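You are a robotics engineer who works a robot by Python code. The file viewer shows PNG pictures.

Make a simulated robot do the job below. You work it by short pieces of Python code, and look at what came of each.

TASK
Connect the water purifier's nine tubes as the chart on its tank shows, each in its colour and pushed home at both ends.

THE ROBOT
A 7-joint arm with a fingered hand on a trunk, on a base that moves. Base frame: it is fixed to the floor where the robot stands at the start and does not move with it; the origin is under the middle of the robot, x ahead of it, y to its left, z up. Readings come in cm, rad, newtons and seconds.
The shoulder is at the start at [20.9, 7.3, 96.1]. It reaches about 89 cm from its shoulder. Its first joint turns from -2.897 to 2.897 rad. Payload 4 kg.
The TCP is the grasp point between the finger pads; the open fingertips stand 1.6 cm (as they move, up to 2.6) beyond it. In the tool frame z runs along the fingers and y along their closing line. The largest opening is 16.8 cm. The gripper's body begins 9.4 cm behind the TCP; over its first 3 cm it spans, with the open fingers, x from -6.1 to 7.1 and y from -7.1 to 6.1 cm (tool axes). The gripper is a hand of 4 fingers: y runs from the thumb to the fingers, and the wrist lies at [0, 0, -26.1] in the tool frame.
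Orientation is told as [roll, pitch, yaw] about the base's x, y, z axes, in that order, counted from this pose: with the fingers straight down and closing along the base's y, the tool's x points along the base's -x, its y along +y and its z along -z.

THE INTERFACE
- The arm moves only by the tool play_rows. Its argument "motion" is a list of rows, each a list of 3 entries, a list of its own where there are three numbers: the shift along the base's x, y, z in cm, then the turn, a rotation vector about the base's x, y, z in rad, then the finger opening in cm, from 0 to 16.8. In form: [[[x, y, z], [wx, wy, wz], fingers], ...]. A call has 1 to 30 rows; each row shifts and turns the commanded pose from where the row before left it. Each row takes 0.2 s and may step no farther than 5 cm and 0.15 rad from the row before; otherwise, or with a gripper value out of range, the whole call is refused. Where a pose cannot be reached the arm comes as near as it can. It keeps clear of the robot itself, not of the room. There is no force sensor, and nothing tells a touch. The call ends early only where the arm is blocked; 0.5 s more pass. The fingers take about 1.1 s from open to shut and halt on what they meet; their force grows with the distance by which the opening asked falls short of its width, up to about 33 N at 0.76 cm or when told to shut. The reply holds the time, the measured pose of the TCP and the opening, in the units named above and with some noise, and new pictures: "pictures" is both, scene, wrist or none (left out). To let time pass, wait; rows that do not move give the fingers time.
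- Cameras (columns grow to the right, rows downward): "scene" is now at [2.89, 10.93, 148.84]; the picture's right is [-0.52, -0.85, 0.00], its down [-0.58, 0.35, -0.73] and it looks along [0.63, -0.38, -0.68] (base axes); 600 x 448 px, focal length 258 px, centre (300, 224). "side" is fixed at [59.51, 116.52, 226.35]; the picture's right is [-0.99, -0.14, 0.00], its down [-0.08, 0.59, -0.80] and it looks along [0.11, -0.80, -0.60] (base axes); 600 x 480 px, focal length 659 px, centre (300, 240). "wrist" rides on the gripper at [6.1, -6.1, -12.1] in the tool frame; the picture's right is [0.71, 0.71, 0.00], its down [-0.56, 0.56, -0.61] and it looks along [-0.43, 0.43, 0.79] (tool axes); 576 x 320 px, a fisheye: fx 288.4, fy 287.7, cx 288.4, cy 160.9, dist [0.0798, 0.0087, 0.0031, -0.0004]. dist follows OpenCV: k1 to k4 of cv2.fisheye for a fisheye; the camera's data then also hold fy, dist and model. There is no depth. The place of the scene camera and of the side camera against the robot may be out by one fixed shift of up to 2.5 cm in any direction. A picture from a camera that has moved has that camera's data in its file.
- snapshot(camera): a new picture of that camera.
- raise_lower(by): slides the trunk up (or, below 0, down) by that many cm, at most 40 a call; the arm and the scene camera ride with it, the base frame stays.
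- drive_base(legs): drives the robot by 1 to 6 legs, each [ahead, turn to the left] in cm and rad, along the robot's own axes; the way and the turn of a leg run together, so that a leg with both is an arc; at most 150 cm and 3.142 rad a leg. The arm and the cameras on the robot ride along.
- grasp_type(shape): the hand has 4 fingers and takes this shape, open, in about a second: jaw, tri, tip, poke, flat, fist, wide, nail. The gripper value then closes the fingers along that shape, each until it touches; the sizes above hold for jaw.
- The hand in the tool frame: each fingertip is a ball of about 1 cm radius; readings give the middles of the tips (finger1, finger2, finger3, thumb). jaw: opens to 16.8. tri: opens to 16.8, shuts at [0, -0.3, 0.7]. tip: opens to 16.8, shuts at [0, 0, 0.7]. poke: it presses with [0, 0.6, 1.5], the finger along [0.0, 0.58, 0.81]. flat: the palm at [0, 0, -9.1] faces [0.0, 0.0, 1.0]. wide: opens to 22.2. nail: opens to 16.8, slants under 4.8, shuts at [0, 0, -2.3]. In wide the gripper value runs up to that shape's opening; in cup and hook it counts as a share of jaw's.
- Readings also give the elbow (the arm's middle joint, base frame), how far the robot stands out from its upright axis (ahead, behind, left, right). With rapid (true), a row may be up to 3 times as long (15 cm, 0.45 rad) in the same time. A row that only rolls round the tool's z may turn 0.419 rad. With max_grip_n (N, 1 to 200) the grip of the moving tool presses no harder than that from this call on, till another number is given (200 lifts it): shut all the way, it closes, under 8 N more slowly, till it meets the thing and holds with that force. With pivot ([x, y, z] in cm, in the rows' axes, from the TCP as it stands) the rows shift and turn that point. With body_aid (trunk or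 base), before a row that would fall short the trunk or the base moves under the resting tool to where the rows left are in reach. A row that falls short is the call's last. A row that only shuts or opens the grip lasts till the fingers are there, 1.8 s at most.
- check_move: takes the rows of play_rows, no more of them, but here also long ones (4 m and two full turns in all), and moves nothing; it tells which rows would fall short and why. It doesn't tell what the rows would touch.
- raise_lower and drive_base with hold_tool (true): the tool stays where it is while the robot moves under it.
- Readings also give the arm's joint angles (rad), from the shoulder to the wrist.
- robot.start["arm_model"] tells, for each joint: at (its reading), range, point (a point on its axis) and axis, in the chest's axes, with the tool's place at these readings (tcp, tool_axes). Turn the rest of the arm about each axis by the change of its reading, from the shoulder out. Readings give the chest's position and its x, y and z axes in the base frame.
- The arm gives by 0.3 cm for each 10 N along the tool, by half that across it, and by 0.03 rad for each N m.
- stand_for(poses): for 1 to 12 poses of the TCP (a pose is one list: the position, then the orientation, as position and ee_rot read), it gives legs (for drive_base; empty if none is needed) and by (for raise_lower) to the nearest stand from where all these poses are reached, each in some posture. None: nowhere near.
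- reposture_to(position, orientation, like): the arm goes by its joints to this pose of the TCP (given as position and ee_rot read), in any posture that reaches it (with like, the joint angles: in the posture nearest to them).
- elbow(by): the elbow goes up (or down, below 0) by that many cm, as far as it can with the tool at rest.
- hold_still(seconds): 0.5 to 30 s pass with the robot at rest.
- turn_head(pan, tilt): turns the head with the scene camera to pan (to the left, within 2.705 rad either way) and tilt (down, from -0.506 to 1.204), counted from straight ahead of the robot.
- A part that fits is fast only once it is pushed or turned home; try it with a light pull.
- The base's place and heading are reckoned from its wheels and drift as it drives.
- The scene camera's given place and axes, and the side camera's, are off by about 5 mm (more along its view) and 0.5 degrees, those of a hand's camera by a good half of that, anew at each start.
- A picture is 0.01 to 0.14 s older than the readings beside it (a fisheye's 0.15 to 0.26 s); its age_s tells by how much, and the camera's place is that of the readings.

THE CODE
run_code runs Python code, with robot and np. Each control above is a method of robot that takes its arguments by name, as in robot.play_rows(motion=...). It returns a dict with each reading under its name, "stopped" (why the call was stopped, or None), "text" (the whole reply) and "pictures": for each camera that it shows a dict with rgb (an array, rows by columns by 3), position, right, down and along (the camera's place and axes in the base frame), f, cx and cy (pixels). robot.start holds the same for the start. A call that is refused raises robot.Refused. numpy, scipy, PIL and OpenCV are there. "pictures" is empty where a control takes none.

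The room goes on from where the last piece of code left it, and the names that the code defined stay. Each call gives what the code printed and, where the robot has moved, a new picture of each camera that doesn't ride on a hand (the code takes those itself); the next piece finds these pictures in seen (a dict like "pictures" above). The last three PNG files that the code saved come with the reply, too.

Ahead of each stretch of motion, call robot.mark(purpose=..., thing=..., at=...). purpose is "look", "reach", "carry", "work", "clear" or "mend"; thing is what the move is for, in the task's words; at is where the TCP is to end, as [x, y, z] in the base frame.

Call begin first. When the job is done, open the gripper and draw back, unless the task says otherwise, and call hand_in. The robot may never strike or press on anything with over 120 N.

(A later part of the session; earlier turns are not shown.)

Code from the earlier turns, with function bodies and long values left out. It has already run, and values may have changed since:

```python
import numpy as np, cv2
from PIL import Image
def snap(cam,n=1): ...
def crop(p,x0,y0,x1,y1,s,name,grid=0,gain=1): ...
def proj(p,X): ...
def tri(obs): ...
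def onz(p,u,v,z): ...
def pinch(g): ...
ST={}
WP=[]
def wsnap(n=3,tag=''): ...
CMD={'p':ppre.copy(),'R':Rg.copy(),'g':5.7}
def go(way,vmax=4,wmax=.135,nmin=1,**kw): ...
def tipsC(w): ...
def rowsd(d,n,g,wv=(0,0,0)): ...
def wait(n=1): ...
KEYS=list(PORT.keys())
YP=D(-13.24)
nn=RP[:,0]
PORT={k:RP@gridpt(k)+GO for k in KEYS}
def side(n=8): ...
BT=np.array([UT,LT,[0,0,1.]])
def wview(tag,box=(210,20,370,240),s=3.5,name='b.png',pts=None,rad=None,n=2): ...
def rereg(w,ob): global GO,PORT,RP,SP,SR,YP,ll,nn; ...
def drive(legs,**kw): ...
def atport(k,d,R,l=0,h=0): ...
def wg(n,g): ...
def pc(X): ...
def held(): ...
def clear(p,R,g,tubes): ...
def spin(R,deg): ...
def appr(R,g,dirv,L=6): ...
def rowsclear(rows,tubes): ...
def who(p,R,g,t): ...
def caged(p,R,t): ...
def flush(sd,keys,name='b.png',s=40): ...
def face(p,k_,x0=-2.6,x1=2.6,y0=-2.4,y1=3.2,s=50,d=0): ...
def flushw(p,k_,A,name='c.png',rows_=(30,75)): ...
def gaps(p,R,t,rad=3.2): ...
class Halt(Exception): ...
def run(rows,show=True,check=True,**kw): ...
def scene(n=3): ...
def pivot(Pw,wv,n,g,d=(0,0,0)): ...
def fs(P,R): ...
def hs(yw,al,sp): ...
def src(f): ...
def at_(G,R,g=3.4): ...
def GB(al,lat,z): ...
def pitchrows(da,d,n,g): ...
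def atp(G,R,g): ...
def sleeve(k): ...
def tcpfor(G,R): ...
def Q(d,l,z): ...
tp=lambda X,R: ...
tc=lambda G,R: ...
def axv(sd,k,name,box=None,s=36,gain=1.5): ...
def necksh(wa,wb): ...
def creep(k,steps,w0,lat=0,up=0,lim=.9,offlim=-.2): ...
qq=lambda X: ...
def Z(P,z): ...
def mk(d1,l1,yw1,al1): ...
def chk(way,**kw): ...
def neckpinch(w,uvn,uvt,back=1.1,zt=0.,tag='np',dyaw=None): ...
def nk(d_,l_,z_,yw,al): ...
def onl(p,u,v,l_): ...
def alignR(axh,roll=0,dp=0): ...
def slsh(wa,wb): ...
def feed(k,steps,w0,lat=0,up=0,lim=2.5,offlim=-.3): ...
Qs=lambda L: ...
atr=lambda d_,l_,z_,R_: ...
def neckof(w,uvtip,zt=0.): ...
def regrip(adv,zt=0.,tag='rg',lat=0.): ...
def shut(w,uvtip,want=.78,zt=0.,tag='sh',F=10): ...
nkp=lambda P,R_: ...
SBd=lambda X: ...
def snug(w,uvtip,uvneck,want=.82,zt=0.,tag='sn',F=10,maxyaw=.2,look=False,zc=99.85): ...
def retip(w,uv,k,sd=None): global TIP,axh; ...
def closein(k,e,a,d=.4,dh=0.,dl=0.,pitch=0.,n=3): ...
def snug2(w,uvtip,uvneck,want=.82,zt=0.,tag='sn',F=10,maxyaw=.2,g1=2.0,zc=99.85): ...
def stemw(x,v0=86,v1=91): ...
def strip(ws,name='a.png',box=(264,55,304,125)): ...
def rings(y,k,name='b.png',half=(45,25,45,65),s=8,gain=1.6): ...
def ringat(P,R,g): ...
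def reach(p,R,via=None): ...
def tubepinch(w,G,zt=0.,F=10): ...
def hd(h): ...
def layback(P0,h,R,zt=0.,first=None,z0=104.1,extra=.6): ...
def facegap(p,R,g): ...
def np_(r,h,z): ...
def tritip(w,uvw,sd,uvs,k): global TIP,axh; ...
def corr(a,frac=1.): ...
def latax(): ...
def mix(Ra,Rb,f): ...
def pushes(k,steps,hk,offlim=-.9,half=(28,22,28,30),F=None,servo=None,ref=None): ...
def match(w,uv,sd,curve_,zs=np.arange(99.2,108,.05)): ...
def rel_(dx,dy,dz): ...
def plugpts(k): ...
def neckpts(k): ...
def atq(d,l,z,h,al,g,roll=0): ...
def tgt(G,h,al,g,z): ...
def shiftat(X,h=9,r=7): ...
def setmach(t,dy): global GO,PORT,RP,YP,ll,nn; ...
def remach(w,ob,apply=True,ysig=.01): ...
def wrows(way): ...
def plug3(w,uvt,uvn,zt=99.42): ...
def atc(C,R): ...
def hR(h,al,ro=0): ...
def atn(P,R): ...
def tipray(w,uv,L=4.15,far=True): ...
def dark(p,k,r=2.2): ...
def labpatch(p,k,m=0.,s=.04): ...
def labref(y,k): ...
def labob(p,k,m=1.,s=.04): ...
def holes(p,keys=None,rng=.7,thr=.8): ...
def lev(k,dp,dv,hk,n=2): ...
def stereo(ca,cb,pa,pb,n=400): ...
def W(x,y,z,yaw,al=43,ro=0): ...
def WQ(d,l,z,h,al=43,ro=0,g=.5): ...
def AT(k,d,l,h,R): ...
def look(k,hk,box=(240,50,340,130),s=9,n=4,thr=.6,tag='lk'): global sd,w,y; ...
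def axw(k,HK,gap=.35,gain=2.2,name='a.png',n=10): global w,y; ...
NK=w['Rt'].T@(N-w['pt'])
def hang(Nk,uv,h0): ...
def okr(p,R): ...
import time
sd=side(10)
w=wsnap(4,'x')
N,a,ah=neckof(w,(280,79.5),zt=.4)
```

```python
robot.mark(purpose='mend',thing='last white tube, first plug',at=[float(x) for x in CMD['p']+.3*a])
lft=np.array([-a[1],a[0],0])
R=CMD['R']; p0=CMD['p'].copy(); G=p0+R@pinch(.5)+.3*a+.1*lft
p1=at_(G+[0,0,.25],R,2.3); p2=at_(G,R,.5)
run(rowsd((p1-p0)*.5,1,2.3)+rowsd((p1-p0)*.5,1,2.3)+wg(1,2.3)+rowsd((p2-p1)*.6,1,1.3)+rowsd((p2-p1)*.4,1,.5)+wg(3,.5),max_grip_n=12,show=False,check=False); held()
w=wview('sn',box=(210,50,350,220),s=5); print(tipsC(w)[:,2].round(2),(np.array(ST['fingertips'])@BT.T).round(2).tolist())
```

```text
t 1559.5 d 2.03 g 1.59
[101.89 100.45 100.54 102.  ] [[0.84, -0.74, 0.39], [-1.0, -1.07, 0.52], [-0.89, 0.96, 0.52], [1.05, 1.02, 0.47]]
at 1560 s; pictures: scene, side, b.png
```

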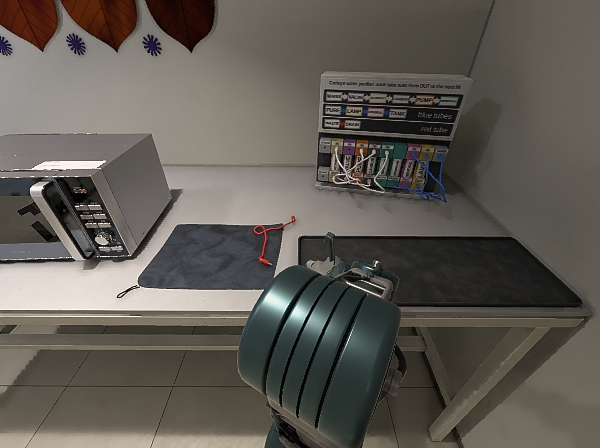

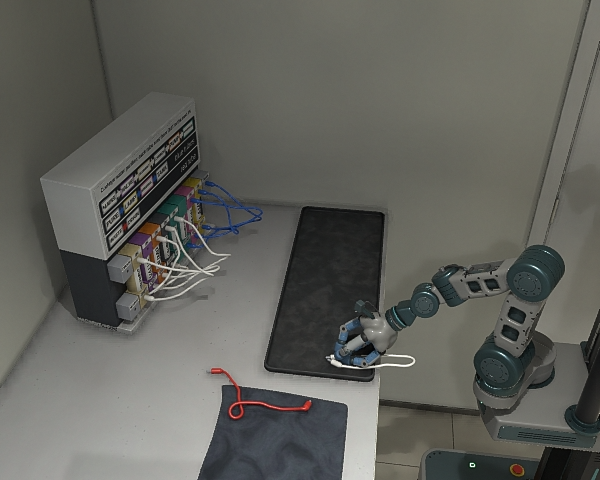

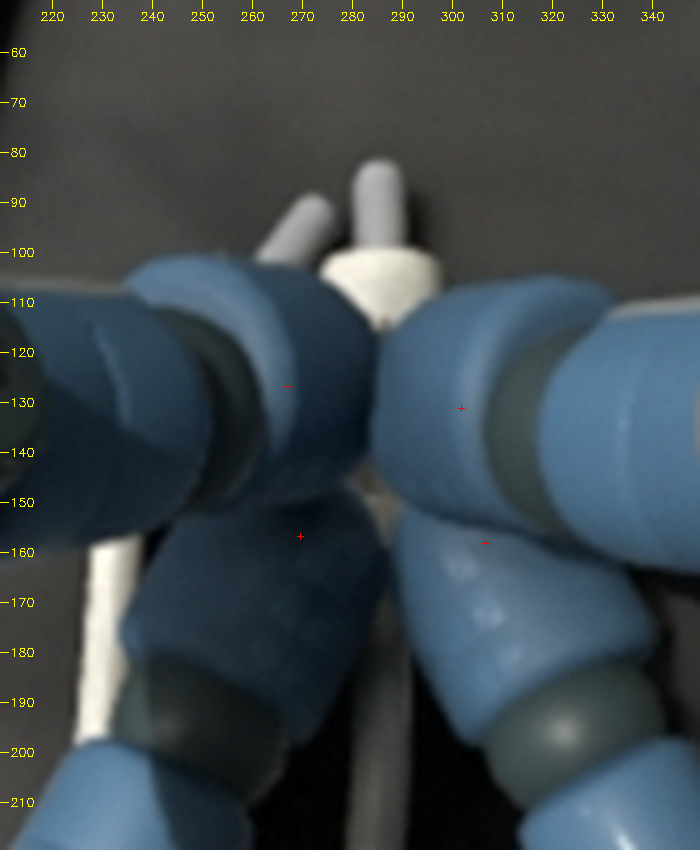

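```python
run(rowsd([0,0,1.5],2,.5)+wait(1),show=False,check=False); held()
w=wview('lift',box=(190,50,370,300),s=4); print(tipsC(w)[:,2].round(2),(np.array(ST['fingertips'])@BT.T).round(2).tolist())
sd=side(10); crop(sd,310,320,430,385,9,'a.png',10,1.4)
```

```text
t 1564.4 d 1.97 g 1.43
[102.96 101.53 101.54 103.11] [[0.69, -0.71, 0.38], [-1.02, -1.0, 0.63], [-0.99, 0.96, 0.66], [0.98, 0.88, 0.48]]
at 1565 s; pictures: scene, side, b.png, a.png
```

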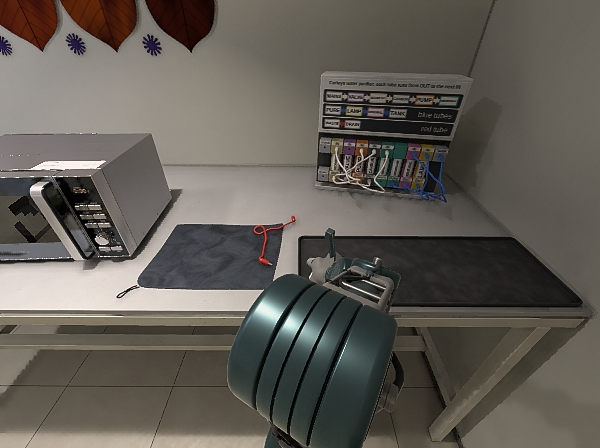

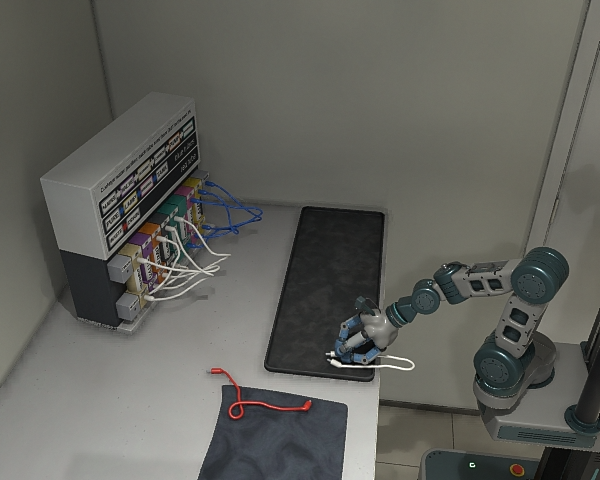

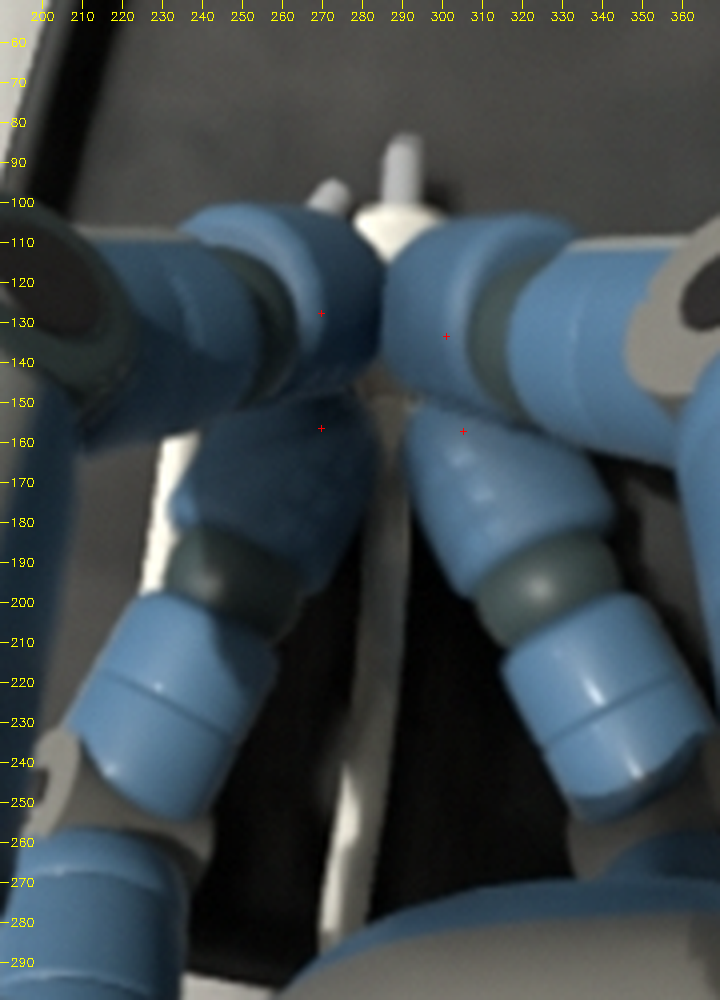

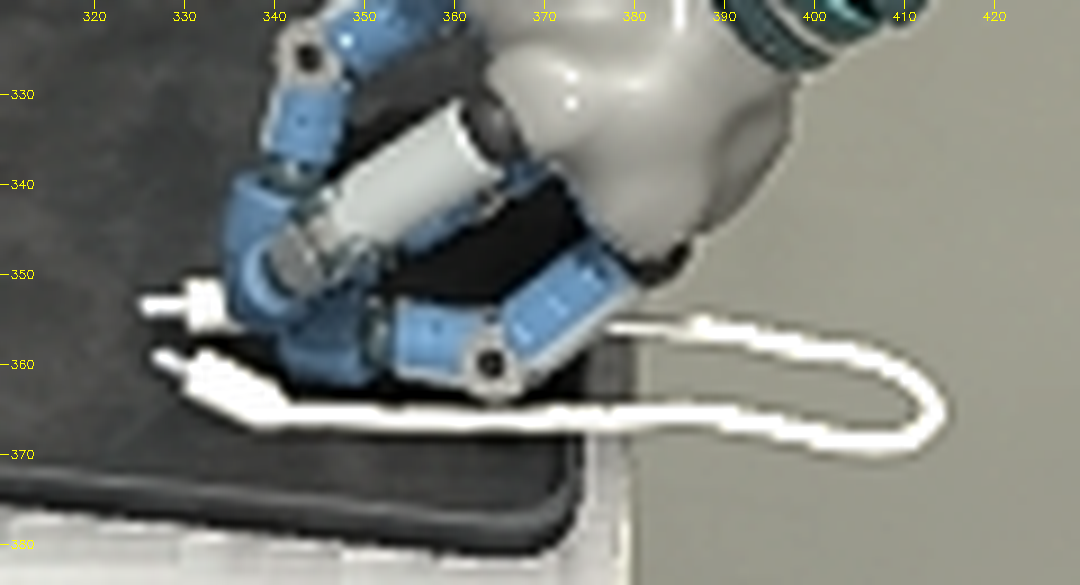

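```python
X,r_=tri([(w,290,83.5),(sd,325,353.3)]); X2,r2=tri([(w,289,103.5),(sd,330.3,353.3)]); print(X,r_,X2,r2)
th=lambda X:(BT@w['Rt'].T@(X-w['pt'])).round(2)
print(th(X),th(X2),'old NK',(BT@NK).round(2))
XL,rl=tri([(w,273,95),(sd,326.5,358.7)]); print('left tip',XL,rl)
crop(w,250,70,330,200,8,'b.png',10,2.4)
```

```text
[ 66.5   -1.03 101.11] [0.08, 0.08] [ 65.17  -1.17 101.17] [0.06, 0.06]
[ 1.86 -0.19  4.35] [ 0.99 -0.12  3.34] old NK [-0.89 -0.15  1.24]
left tip [ 65.98  -0.03 100.23] [0.1, 0.1]
at 1565 s; pictures: b.png
```

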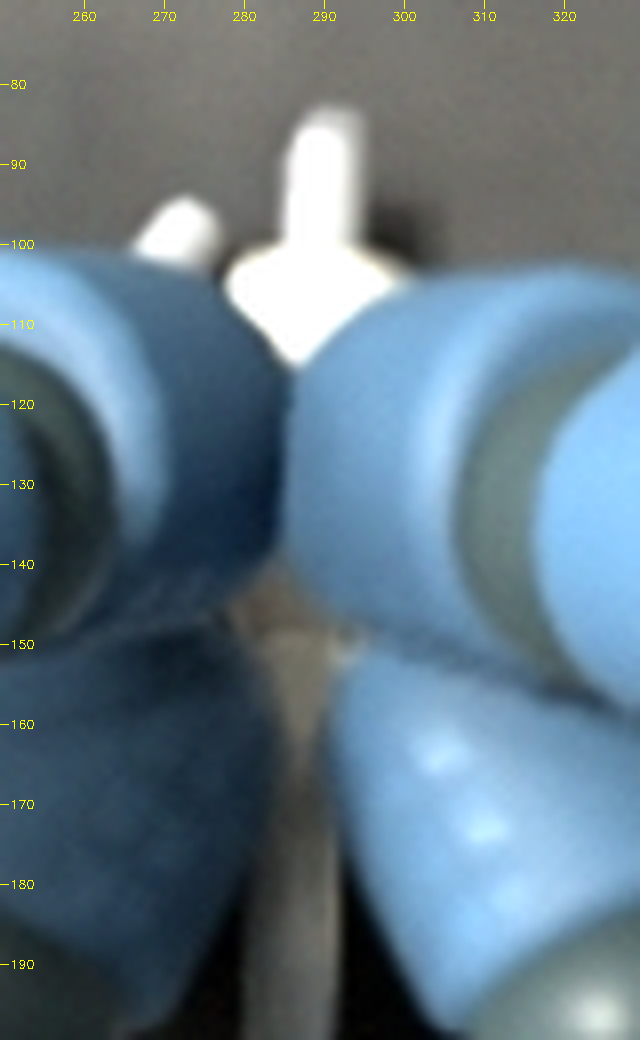

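```python
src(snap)
r=robot.snapshot(camera='wrist'); print(r['text'][:400])
w=wview('x',box=(250,70,330,200),s=8,rad=[1.0])
ws=[x for x in WP if x['tag'] in('sn',)]; print(len(ws))
for x in ws[-8:]: print(x['st']['t'],x['st']['gripper_width'],(np.array(x['st']['fingertips'])@BT.T).round(2).tolist())
ims=[np.array(Image.fromarray(np.clip(x['rgb'][70:200,255:320]*1.8,0,255).astype(np.uint8)).resize((65*3,130*3),Image.LANCZOS)) for x in ws[-7:]+[w]]
Image.fromarray(np.hstack(ims)).save('a.png')
```

```text
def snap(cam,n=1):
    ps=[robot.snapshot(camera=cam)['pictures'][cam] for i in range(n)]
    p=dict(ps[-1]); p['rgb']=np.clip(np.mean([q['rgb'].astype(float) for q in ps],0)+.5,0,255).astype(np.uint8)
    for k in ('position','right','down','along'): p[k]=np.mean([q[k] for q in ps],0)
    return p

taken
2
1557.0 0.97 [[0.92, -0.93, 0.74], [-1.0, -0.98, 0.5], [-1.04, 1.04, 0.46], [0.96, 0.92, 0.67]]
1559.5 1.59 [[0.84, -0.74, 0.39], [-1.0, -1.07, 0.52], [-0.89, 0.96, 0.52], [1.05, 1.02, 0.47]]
at 1565 s; pictures: b.png, a.png
```

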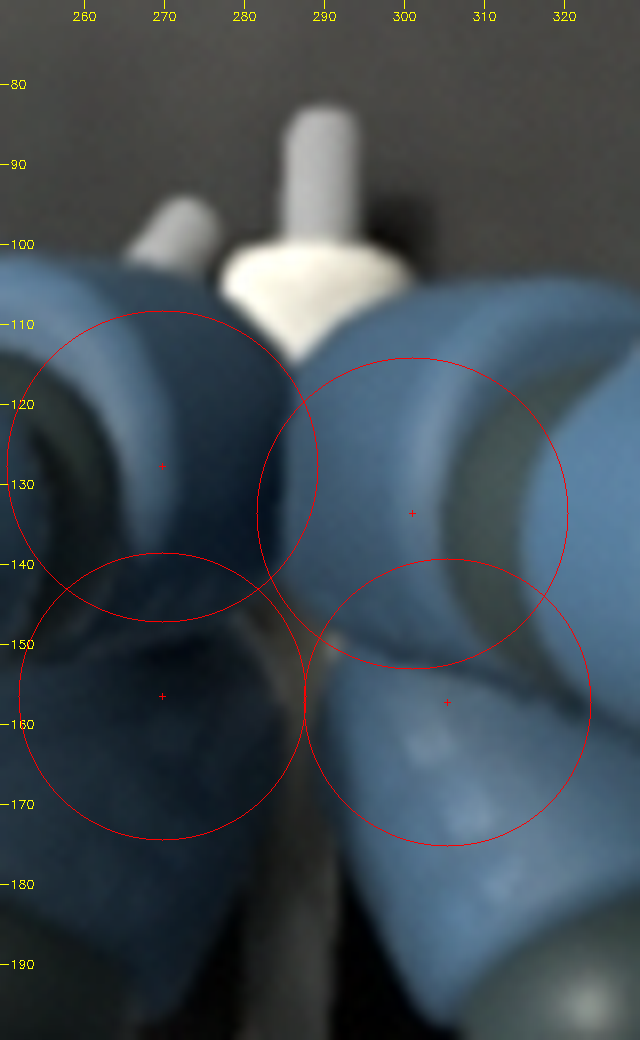

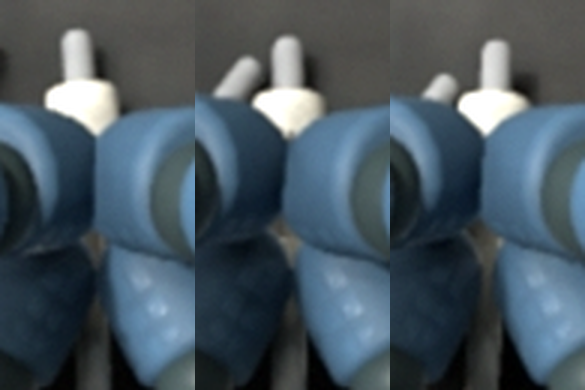

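```python
robot.mark(purpose='carry',thing='last white tube, first plug to MAINS',at=[float(x) for x in atport('b0',0,hR(0,43))])
run(rowsd([0,0,.8],1,.5)+rowsd([0,0,3.2],2,.5)+wait(1),show=False,check=False,max_grip_n=18); held()
w=wview('lift',box=(230,50,350,220),s=5); print(tipsC(w)[:,2].round(2),(np.array(ST['fingertips'])@BT.T).round(2).tolist())
sd=side(10); crop(sd,310,310,430,385,9,'a.png',10,1.4)
```

```text
t 1566.3 d 1.97 g 0.71
[106.96 105.65 105.66 106.98] [[0.69, -0.71, 0.55], [-1.02, -1.0, 0.63], [-0.99, 0.96, 0.66], [0.76, 0.8, 0.6]]
at 1566 s; pictures: scene, side, b.png, a.png
```

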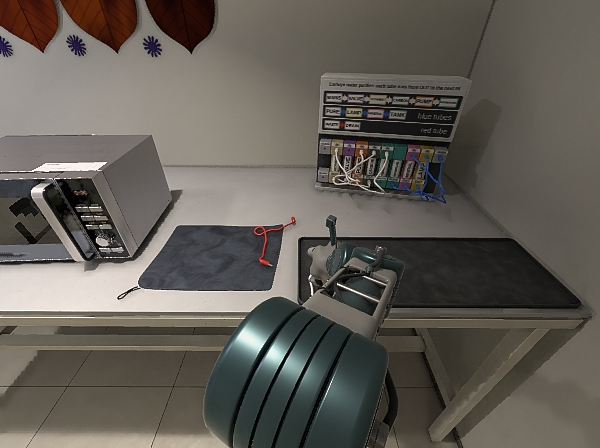

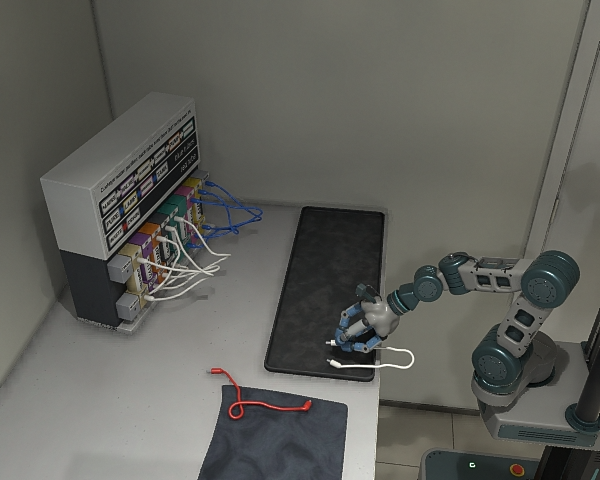

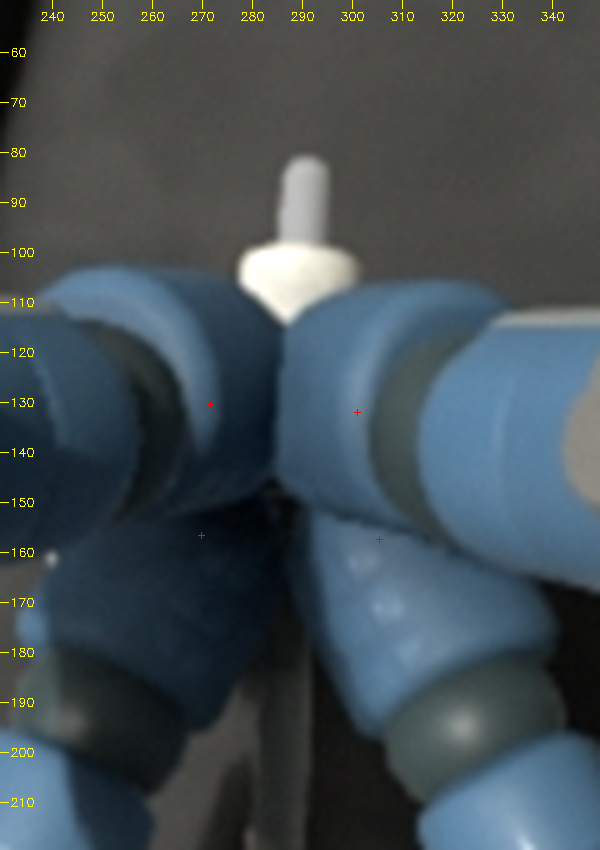

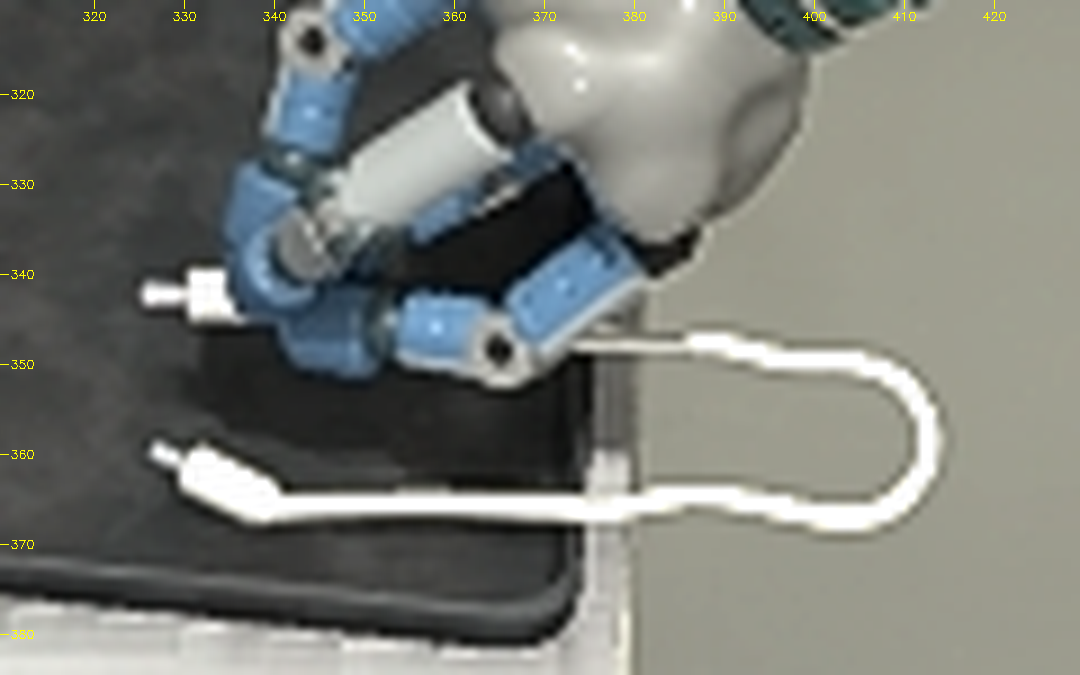

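```python
NK=BT.T@np.array([-0.87,-0.05,1.22])
way=[W(63,-1.5,114,6,40),W(66,-1.2,124,2,35),W(70,-1,132,-4,30)]
print(chk(way,vmax=2.5)); go(way,vmax=2.5,wmax=.07); run(wait(1),show=False); held()
w=wview('lift',box=(230,50,350,220),s=5)
sd=side(10); crop(sd,260,220,430,400,5,'a.png',10,1.4)
```

```text
ok
t 1569.4 p [69.27, -0.78, 133.39] e [-0.892, 0.653, 1.966] g 0.72 q [-1.054, 1.189, -0.244, 1.604, -0.086, 0.733, 2.384] chest [8.25, -11.1, 110.6]  
t 1569.9 d 1.97 g 0.72
at 1573 s; pictures: scene, side, b.png, a.png
```

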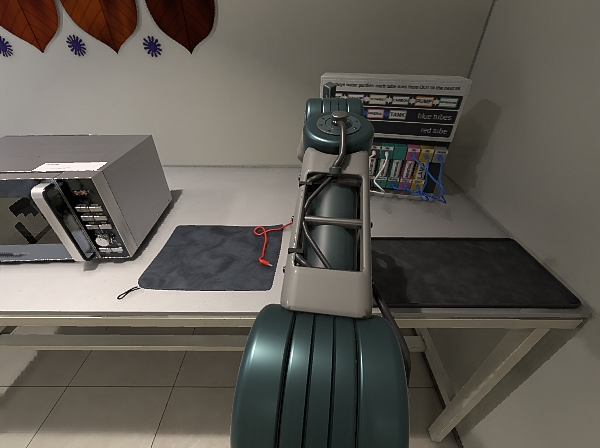

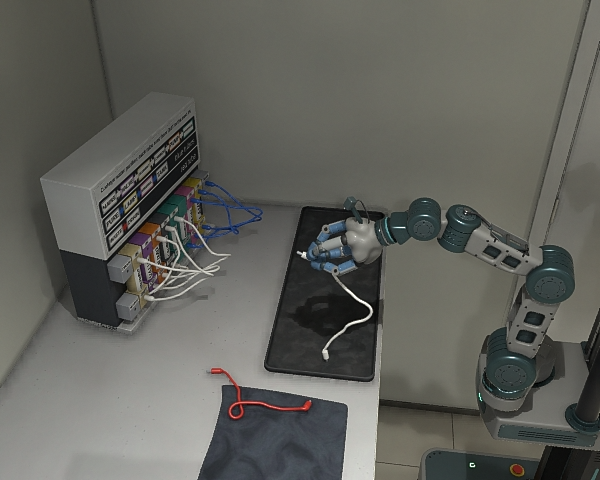

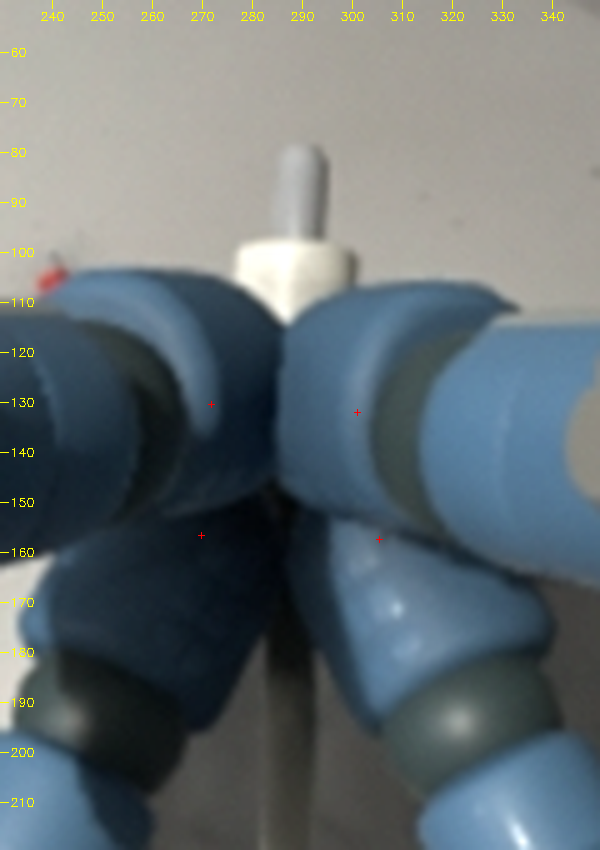

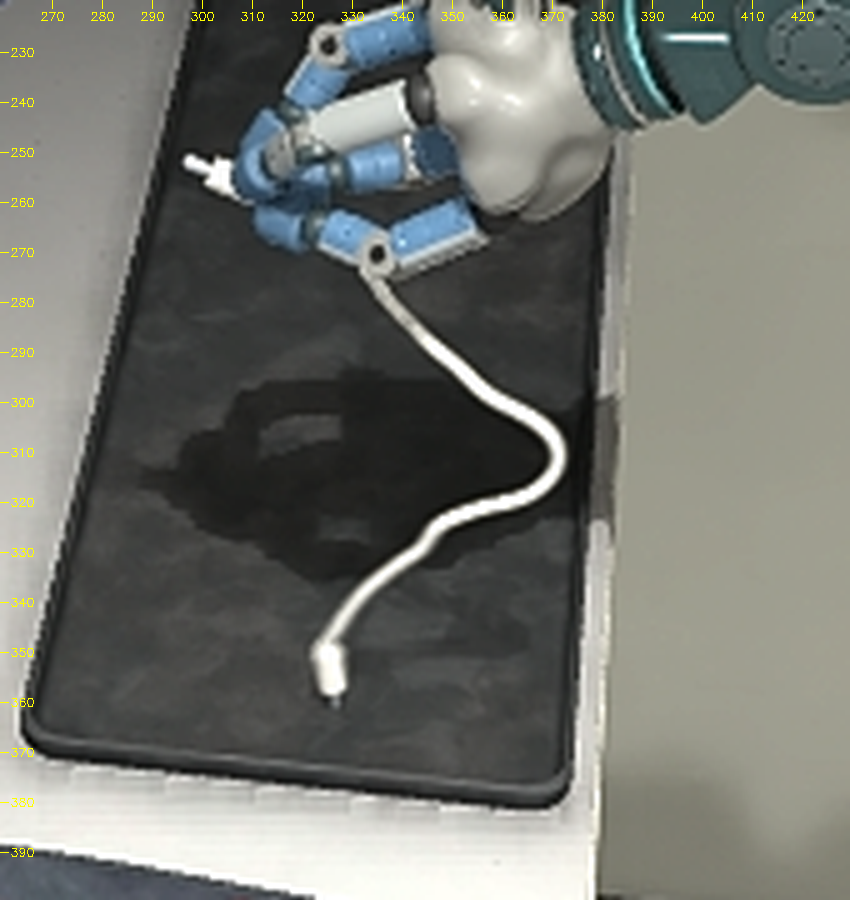

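```python
way=[W(71,-1,137.5,-8,30)]
go(way,vmax=2.5,wmax=.07,show=False)
r=drive([[13.2,0]]); held()
w=wview('lift',box=(150,0,450,260),s=3,pts=[PORT[k] for k in KEYS])
sd=side(10); crop(sd,200,190,430,400,4.5,'a.png',10,1.4)
```

```text
base [ 21.6  -11.16  -0.   110.62] p [ 83.73  -0.86 138.9 ] None
t 1581.0 d 1.97 g 0.71
at 1584 s; pictures: scene, side, b.png, a.png
```

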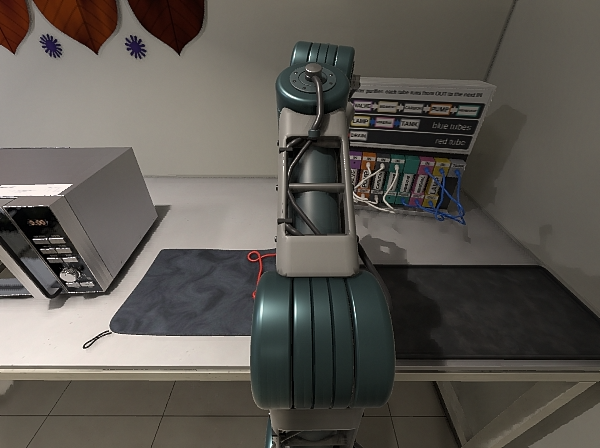

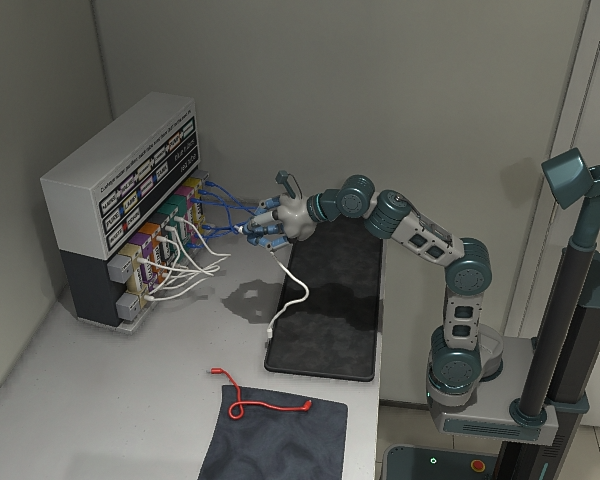

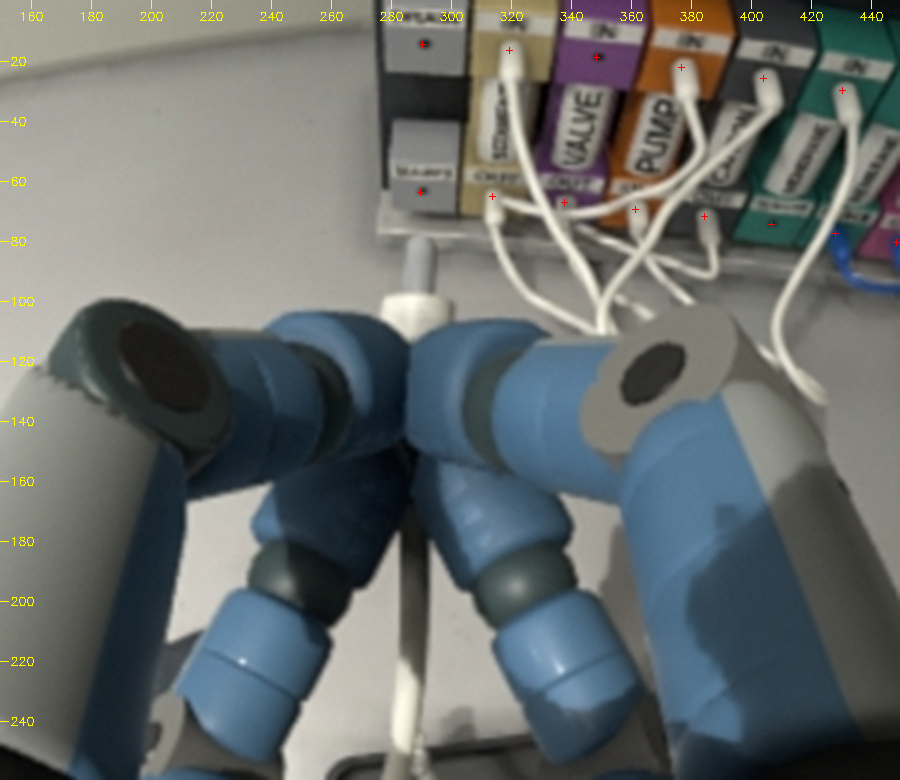

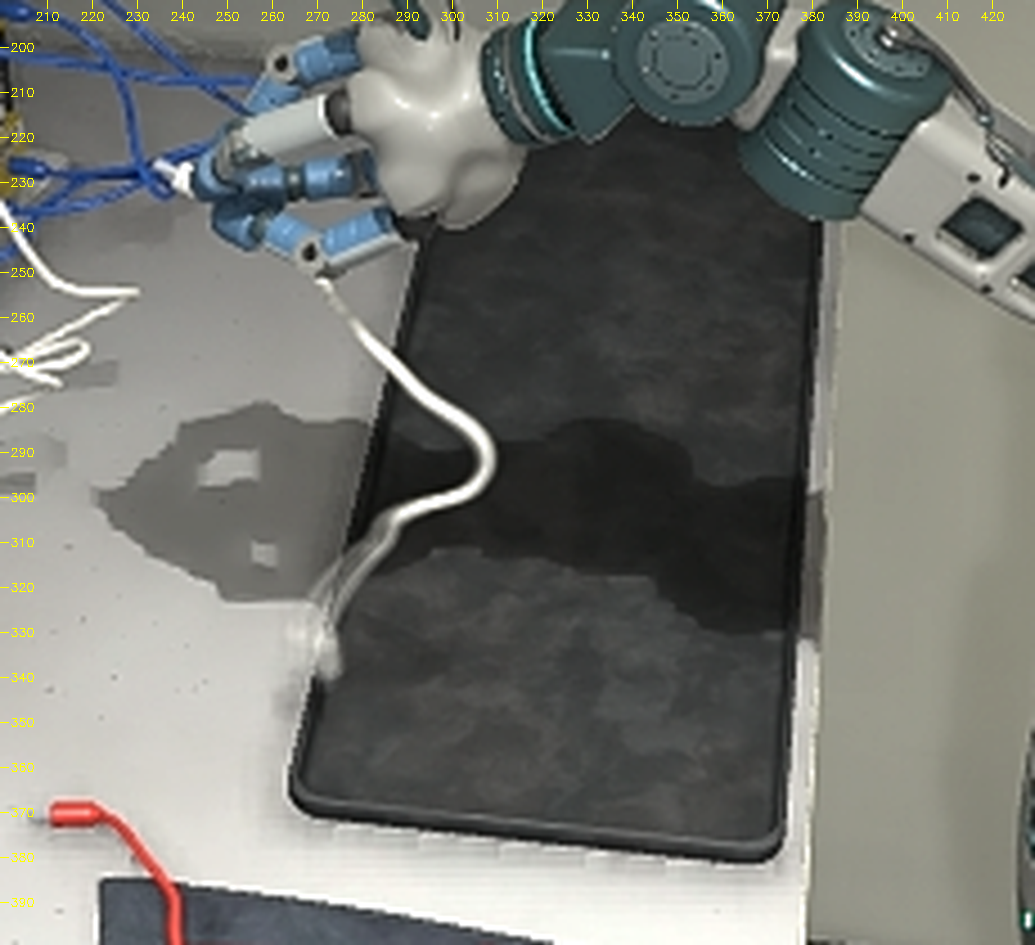

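```python
w=wsnap(6,'rr'); ob=holes(w,['b0','t0','t2','b5'],rng=1.0,thr=.6); print({k:(v-proj(w,PORT[k])).round(2) for k,v in ob.items()})
if len(ob)>=3: rereg(w,ob)
print(np.degrees(YP),PORT['b0'],qq([[95.7,7.5,99.7],[91.8,6.8,99.7],[86.7,11.7,99.7]]),qq(CMD['p']+CMD['R']@NK))
for d,l in ((0,24),(2,24),(4,24),(6,24)):
    print('hang',d,l,[okr(*WQ(d,l,134,h,al)[:2]) for h,al in ((20,30),(20,22),(30,15))])
for d,l in ((4,22),(6,22),(8,22),(6,25),(8,25),(10,25)):
    print('pick',d,l,[okr(*WQ(d,l,99.75,h,al)[:2]) for h,al in ((10,43),(35,43),(35,40),(35,37))])
for k in ('b0','t2','t0','b5'):
    print(k,[(al,ro,okr(atn(PORT[k]-2.2*nn,hR(0,al,ro)),hR(0,al,ro))) for al,ro in ((43,0),(40,0),(37,0),(34,0),(30,0),(37,20),(34,20))])
```

```text
{'b0': array([ 0.74, -0.48]), 't0': array([ 1.05, -0.33]), 't2': array([ 0.91, -0.25]), 'b5': array([ 0.64, -0.66])}
rereg [ 0.11 -0.21 -0.02] 0.1859607277452259 res 0.16691665627817542
-12.048855042106076 [117.84  -6.14 106.05] [[24.49 23.72 99.7 ]
 [28.16 22.22 99.7 ]
 [34.17 25.95 99.7 ]] [[ 33.83  13.04 137.54]]
hang 0 24 ['15.7', '10.6', '6.5']
hang 2 24 ['13.4', '8.3', '4.2']
hang 4 24 ['11.3', '5.8', '1.9']
hang 6 24 ['9.2', '3.3', 'ok']
pick 4 22 ['ok', 'ok', 'ok', 'ok']
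pick 6 22 ['ok', 'ok', 'ok', 'ok']
pick 8 22 ['ok', 'ok', 'ok', 'ok']
pick 6 25 ['ok', 'ok', 'ok', 'ok']
pick 8 25 ['ok', 'ok', 'ok', 'ok']
pick 10 25 ['ok', 'ok', 'ok', 'ok']
b0 [(43, 0, '0.4'), (40, 0, 'ok'), (37, 0, 'ok'), (34, 0, 'ok'), (30, 0, 'ok'), (37, 20, 'ok'), (34, 20, 'ok')]
t2 [(43, 0, '4.7'), (40, 0, '2.1'), (37, 0, 'ok'), (34, 0, 'ok'), (30, 0, 'ok'), (37, 20, 'ok'), (34, 20, 'ok')]
t0 [(43, 0, '9.8'), (40, 0, '7.7'), (37, 0, '5.4'), (34, 0, '3.0'), (30, 0, 'ok'), (37, 20, 'ok'), (34, 20, 'ok')]
b5 [(43, 0, 'ok'), (40, 0, 'ok'), (37, 0, 'ok'), (34, 0, 'ok'), (30, 0, 'ok'), (37, 20, 'ok'), (34, 20, 'ok')]
at 1586 s; pictures: scene, side
```

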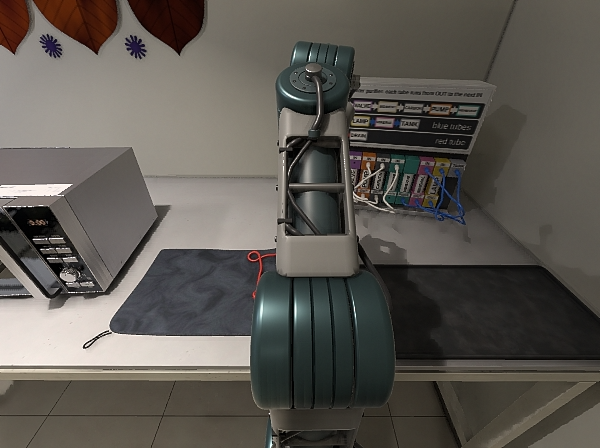

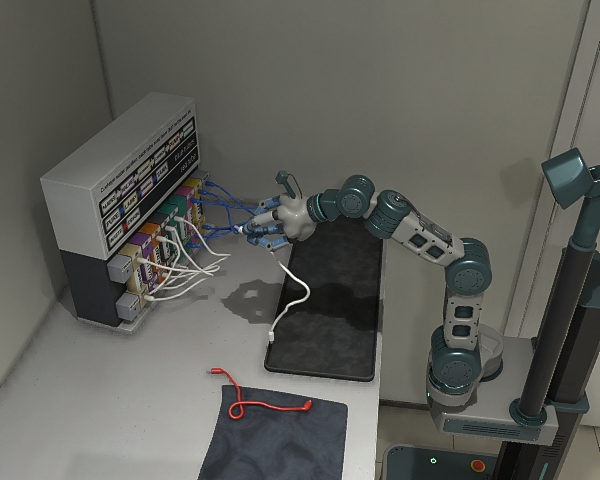

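```python
way=[WQ(20,17,138,8,22),WQ(6.5,21.5,136,15,14)]
print(chk(way,vmax=2.5)); go(way,vmax=2.5,wmax=.07); run(wait(2),show=False); held()
time.sleep(2)
w=wview('lift',box=(200,40,380,320),s=3.5)
sd=side(10); crop(sd,100,190,300,400,5,'a.png',10,1.3)
```

```text
ok
t 1589.3 p [111.65, 1.83, 136.96] e [-1.232, 0.757, 1.86] g 0.71 q [-0.49, 0.396, 0.709, 0.438, 0.049, 0.668, 2.335] chest [21.51, -11.18, 110.62]  
t 1590.1 d 1.97 g 0.71
at 1595 s; pictures: scene, side, b.png, a.png
```

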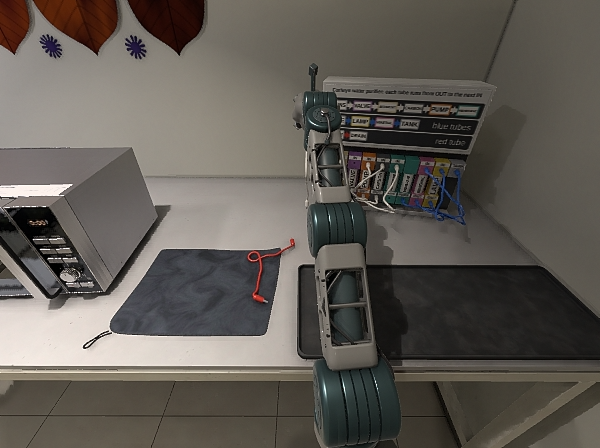

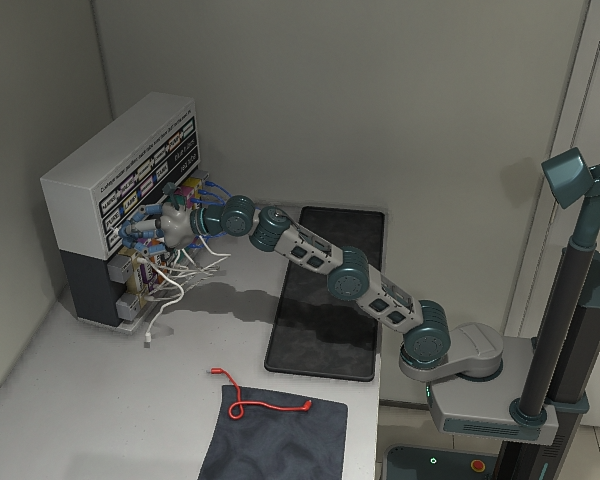

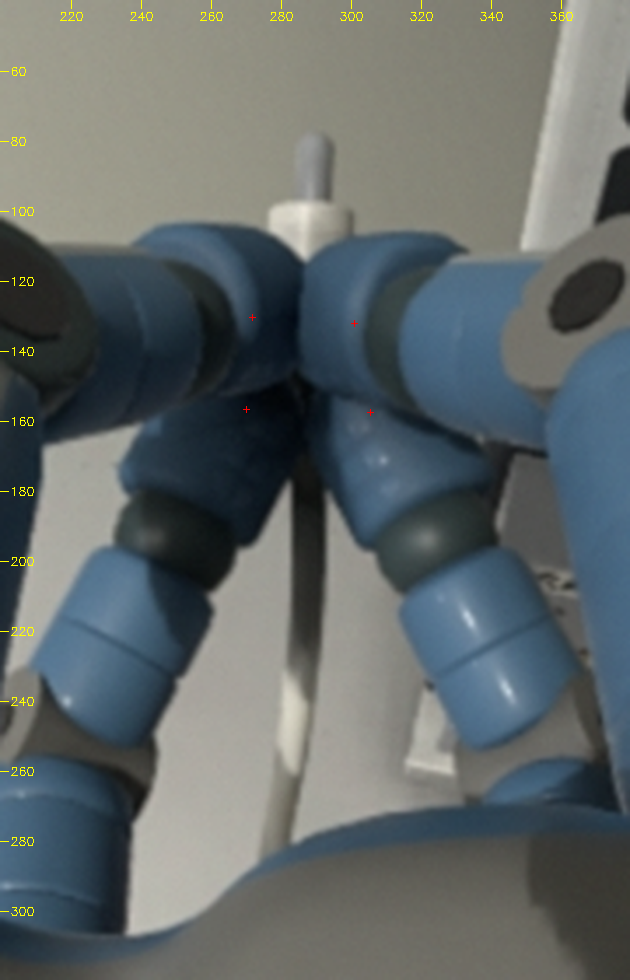

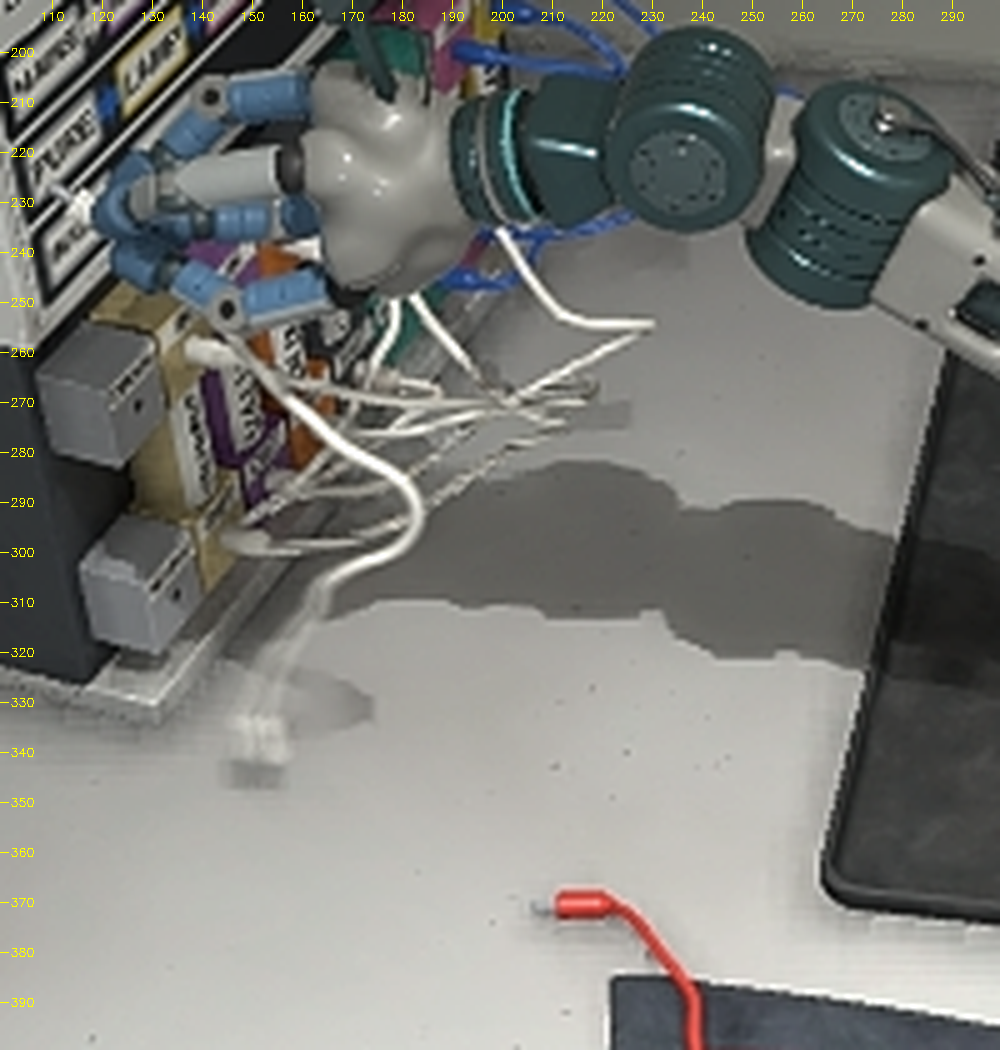

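```python
for z in (99.2,100.5,102,103.5): print(z,qq(onz(sd,151,345.5,z)))
way=[WQ(7,21.5,133.5,15,14),WQ(10,21,130.5,15,17),WQ(13,20.5,127,15,21)]
print(chk(way,vmax=1.5)); go(way,vmax=1.5,wmax=.07); run(wait(1),show=False); held()
time.sleep(.5)
sd=side(10); crop(sd,100,220,300,400,5,'a.png',10,1.3)
```

```text
99.2 [[ 6.63 19.87 99.2 ]]
100.5 [[  7.43  20.93 100.5 ]]
102 [[  8.35  22.15 102.  ]]
103.5 [[  9.28  23.37 103.5 ]]
ok
t 1597.5 p [105.33, 1.95, 128.37] e [-1.079, 0.721, 1.969] g 0.71 q [-0.916, 0.969, 0.466, 1.045, -0.115, 0.422, 2.365] chest [21.4, -11.16, 110.43]  
t 1597.8 d 1.97 g 0.71
at 1598 s; pictures: scene, side, a.png
```

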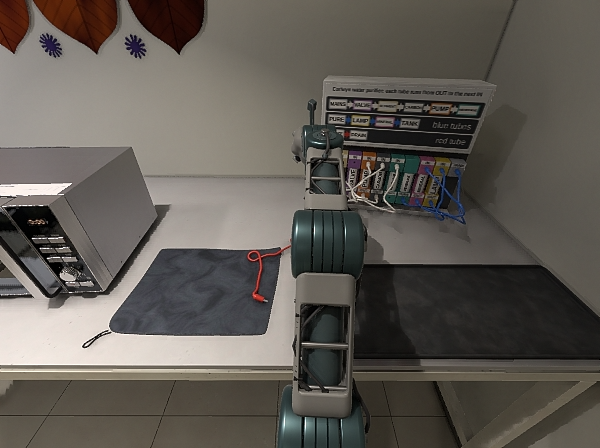

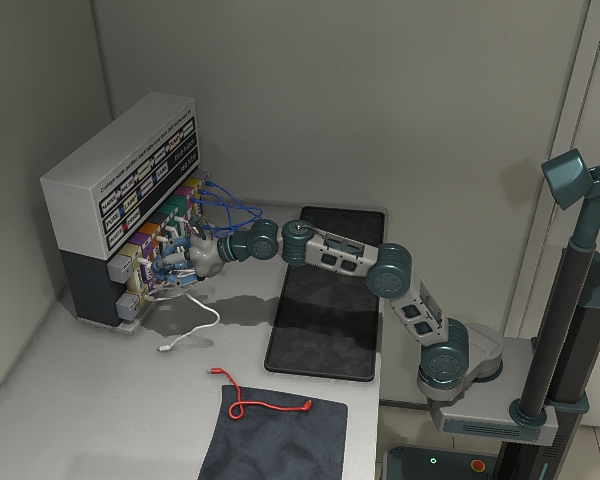

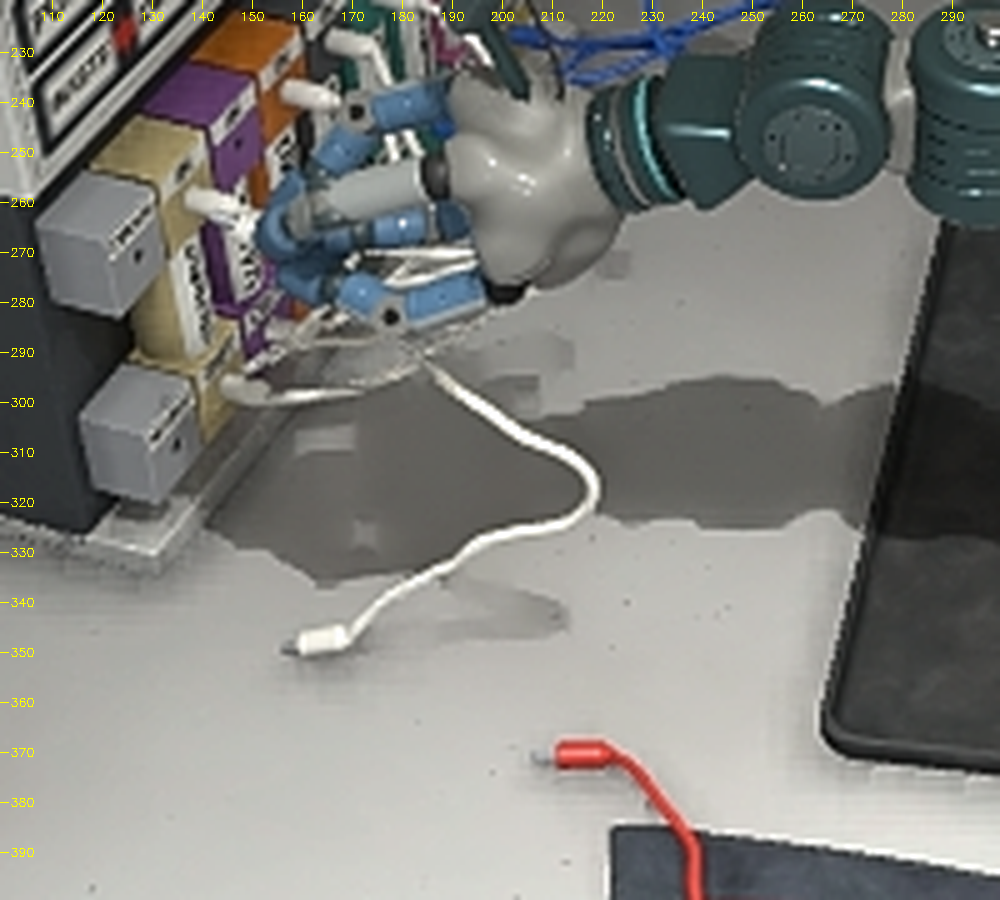

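```python
way=[WQ(14,19.5,119,10,29),WQ(13,17.5,111.5,5,36),WQ(10.5,16,107.3,2,39)]
print(chk(way,vmax=2)); go(way,vmax=2,wmax=.07); run(wait(1),show=False); held()
w=wview('app',box=(200,0,380,220),s=4.5,pts=[PORT['b0'],PORT['b1'],PORT['t0']])
sd=side(10); crop(sd,100,240,280,400,6,'a.png',10,1.3)
```

```text
ok
t 1600.7 p [107.2, -2.85, 108.52] e [-0.72, 0.586, 1.954] g 0.71 q [-0.895, 0.892, 0.75, 1.03, 0.155, 0.469, 2.395] chest [21.47, -11.09, 110.54]  
t 1601.0 d 1.97 g 0.71
at 1601 s; pictures: scene, side, b.png, a.png
```

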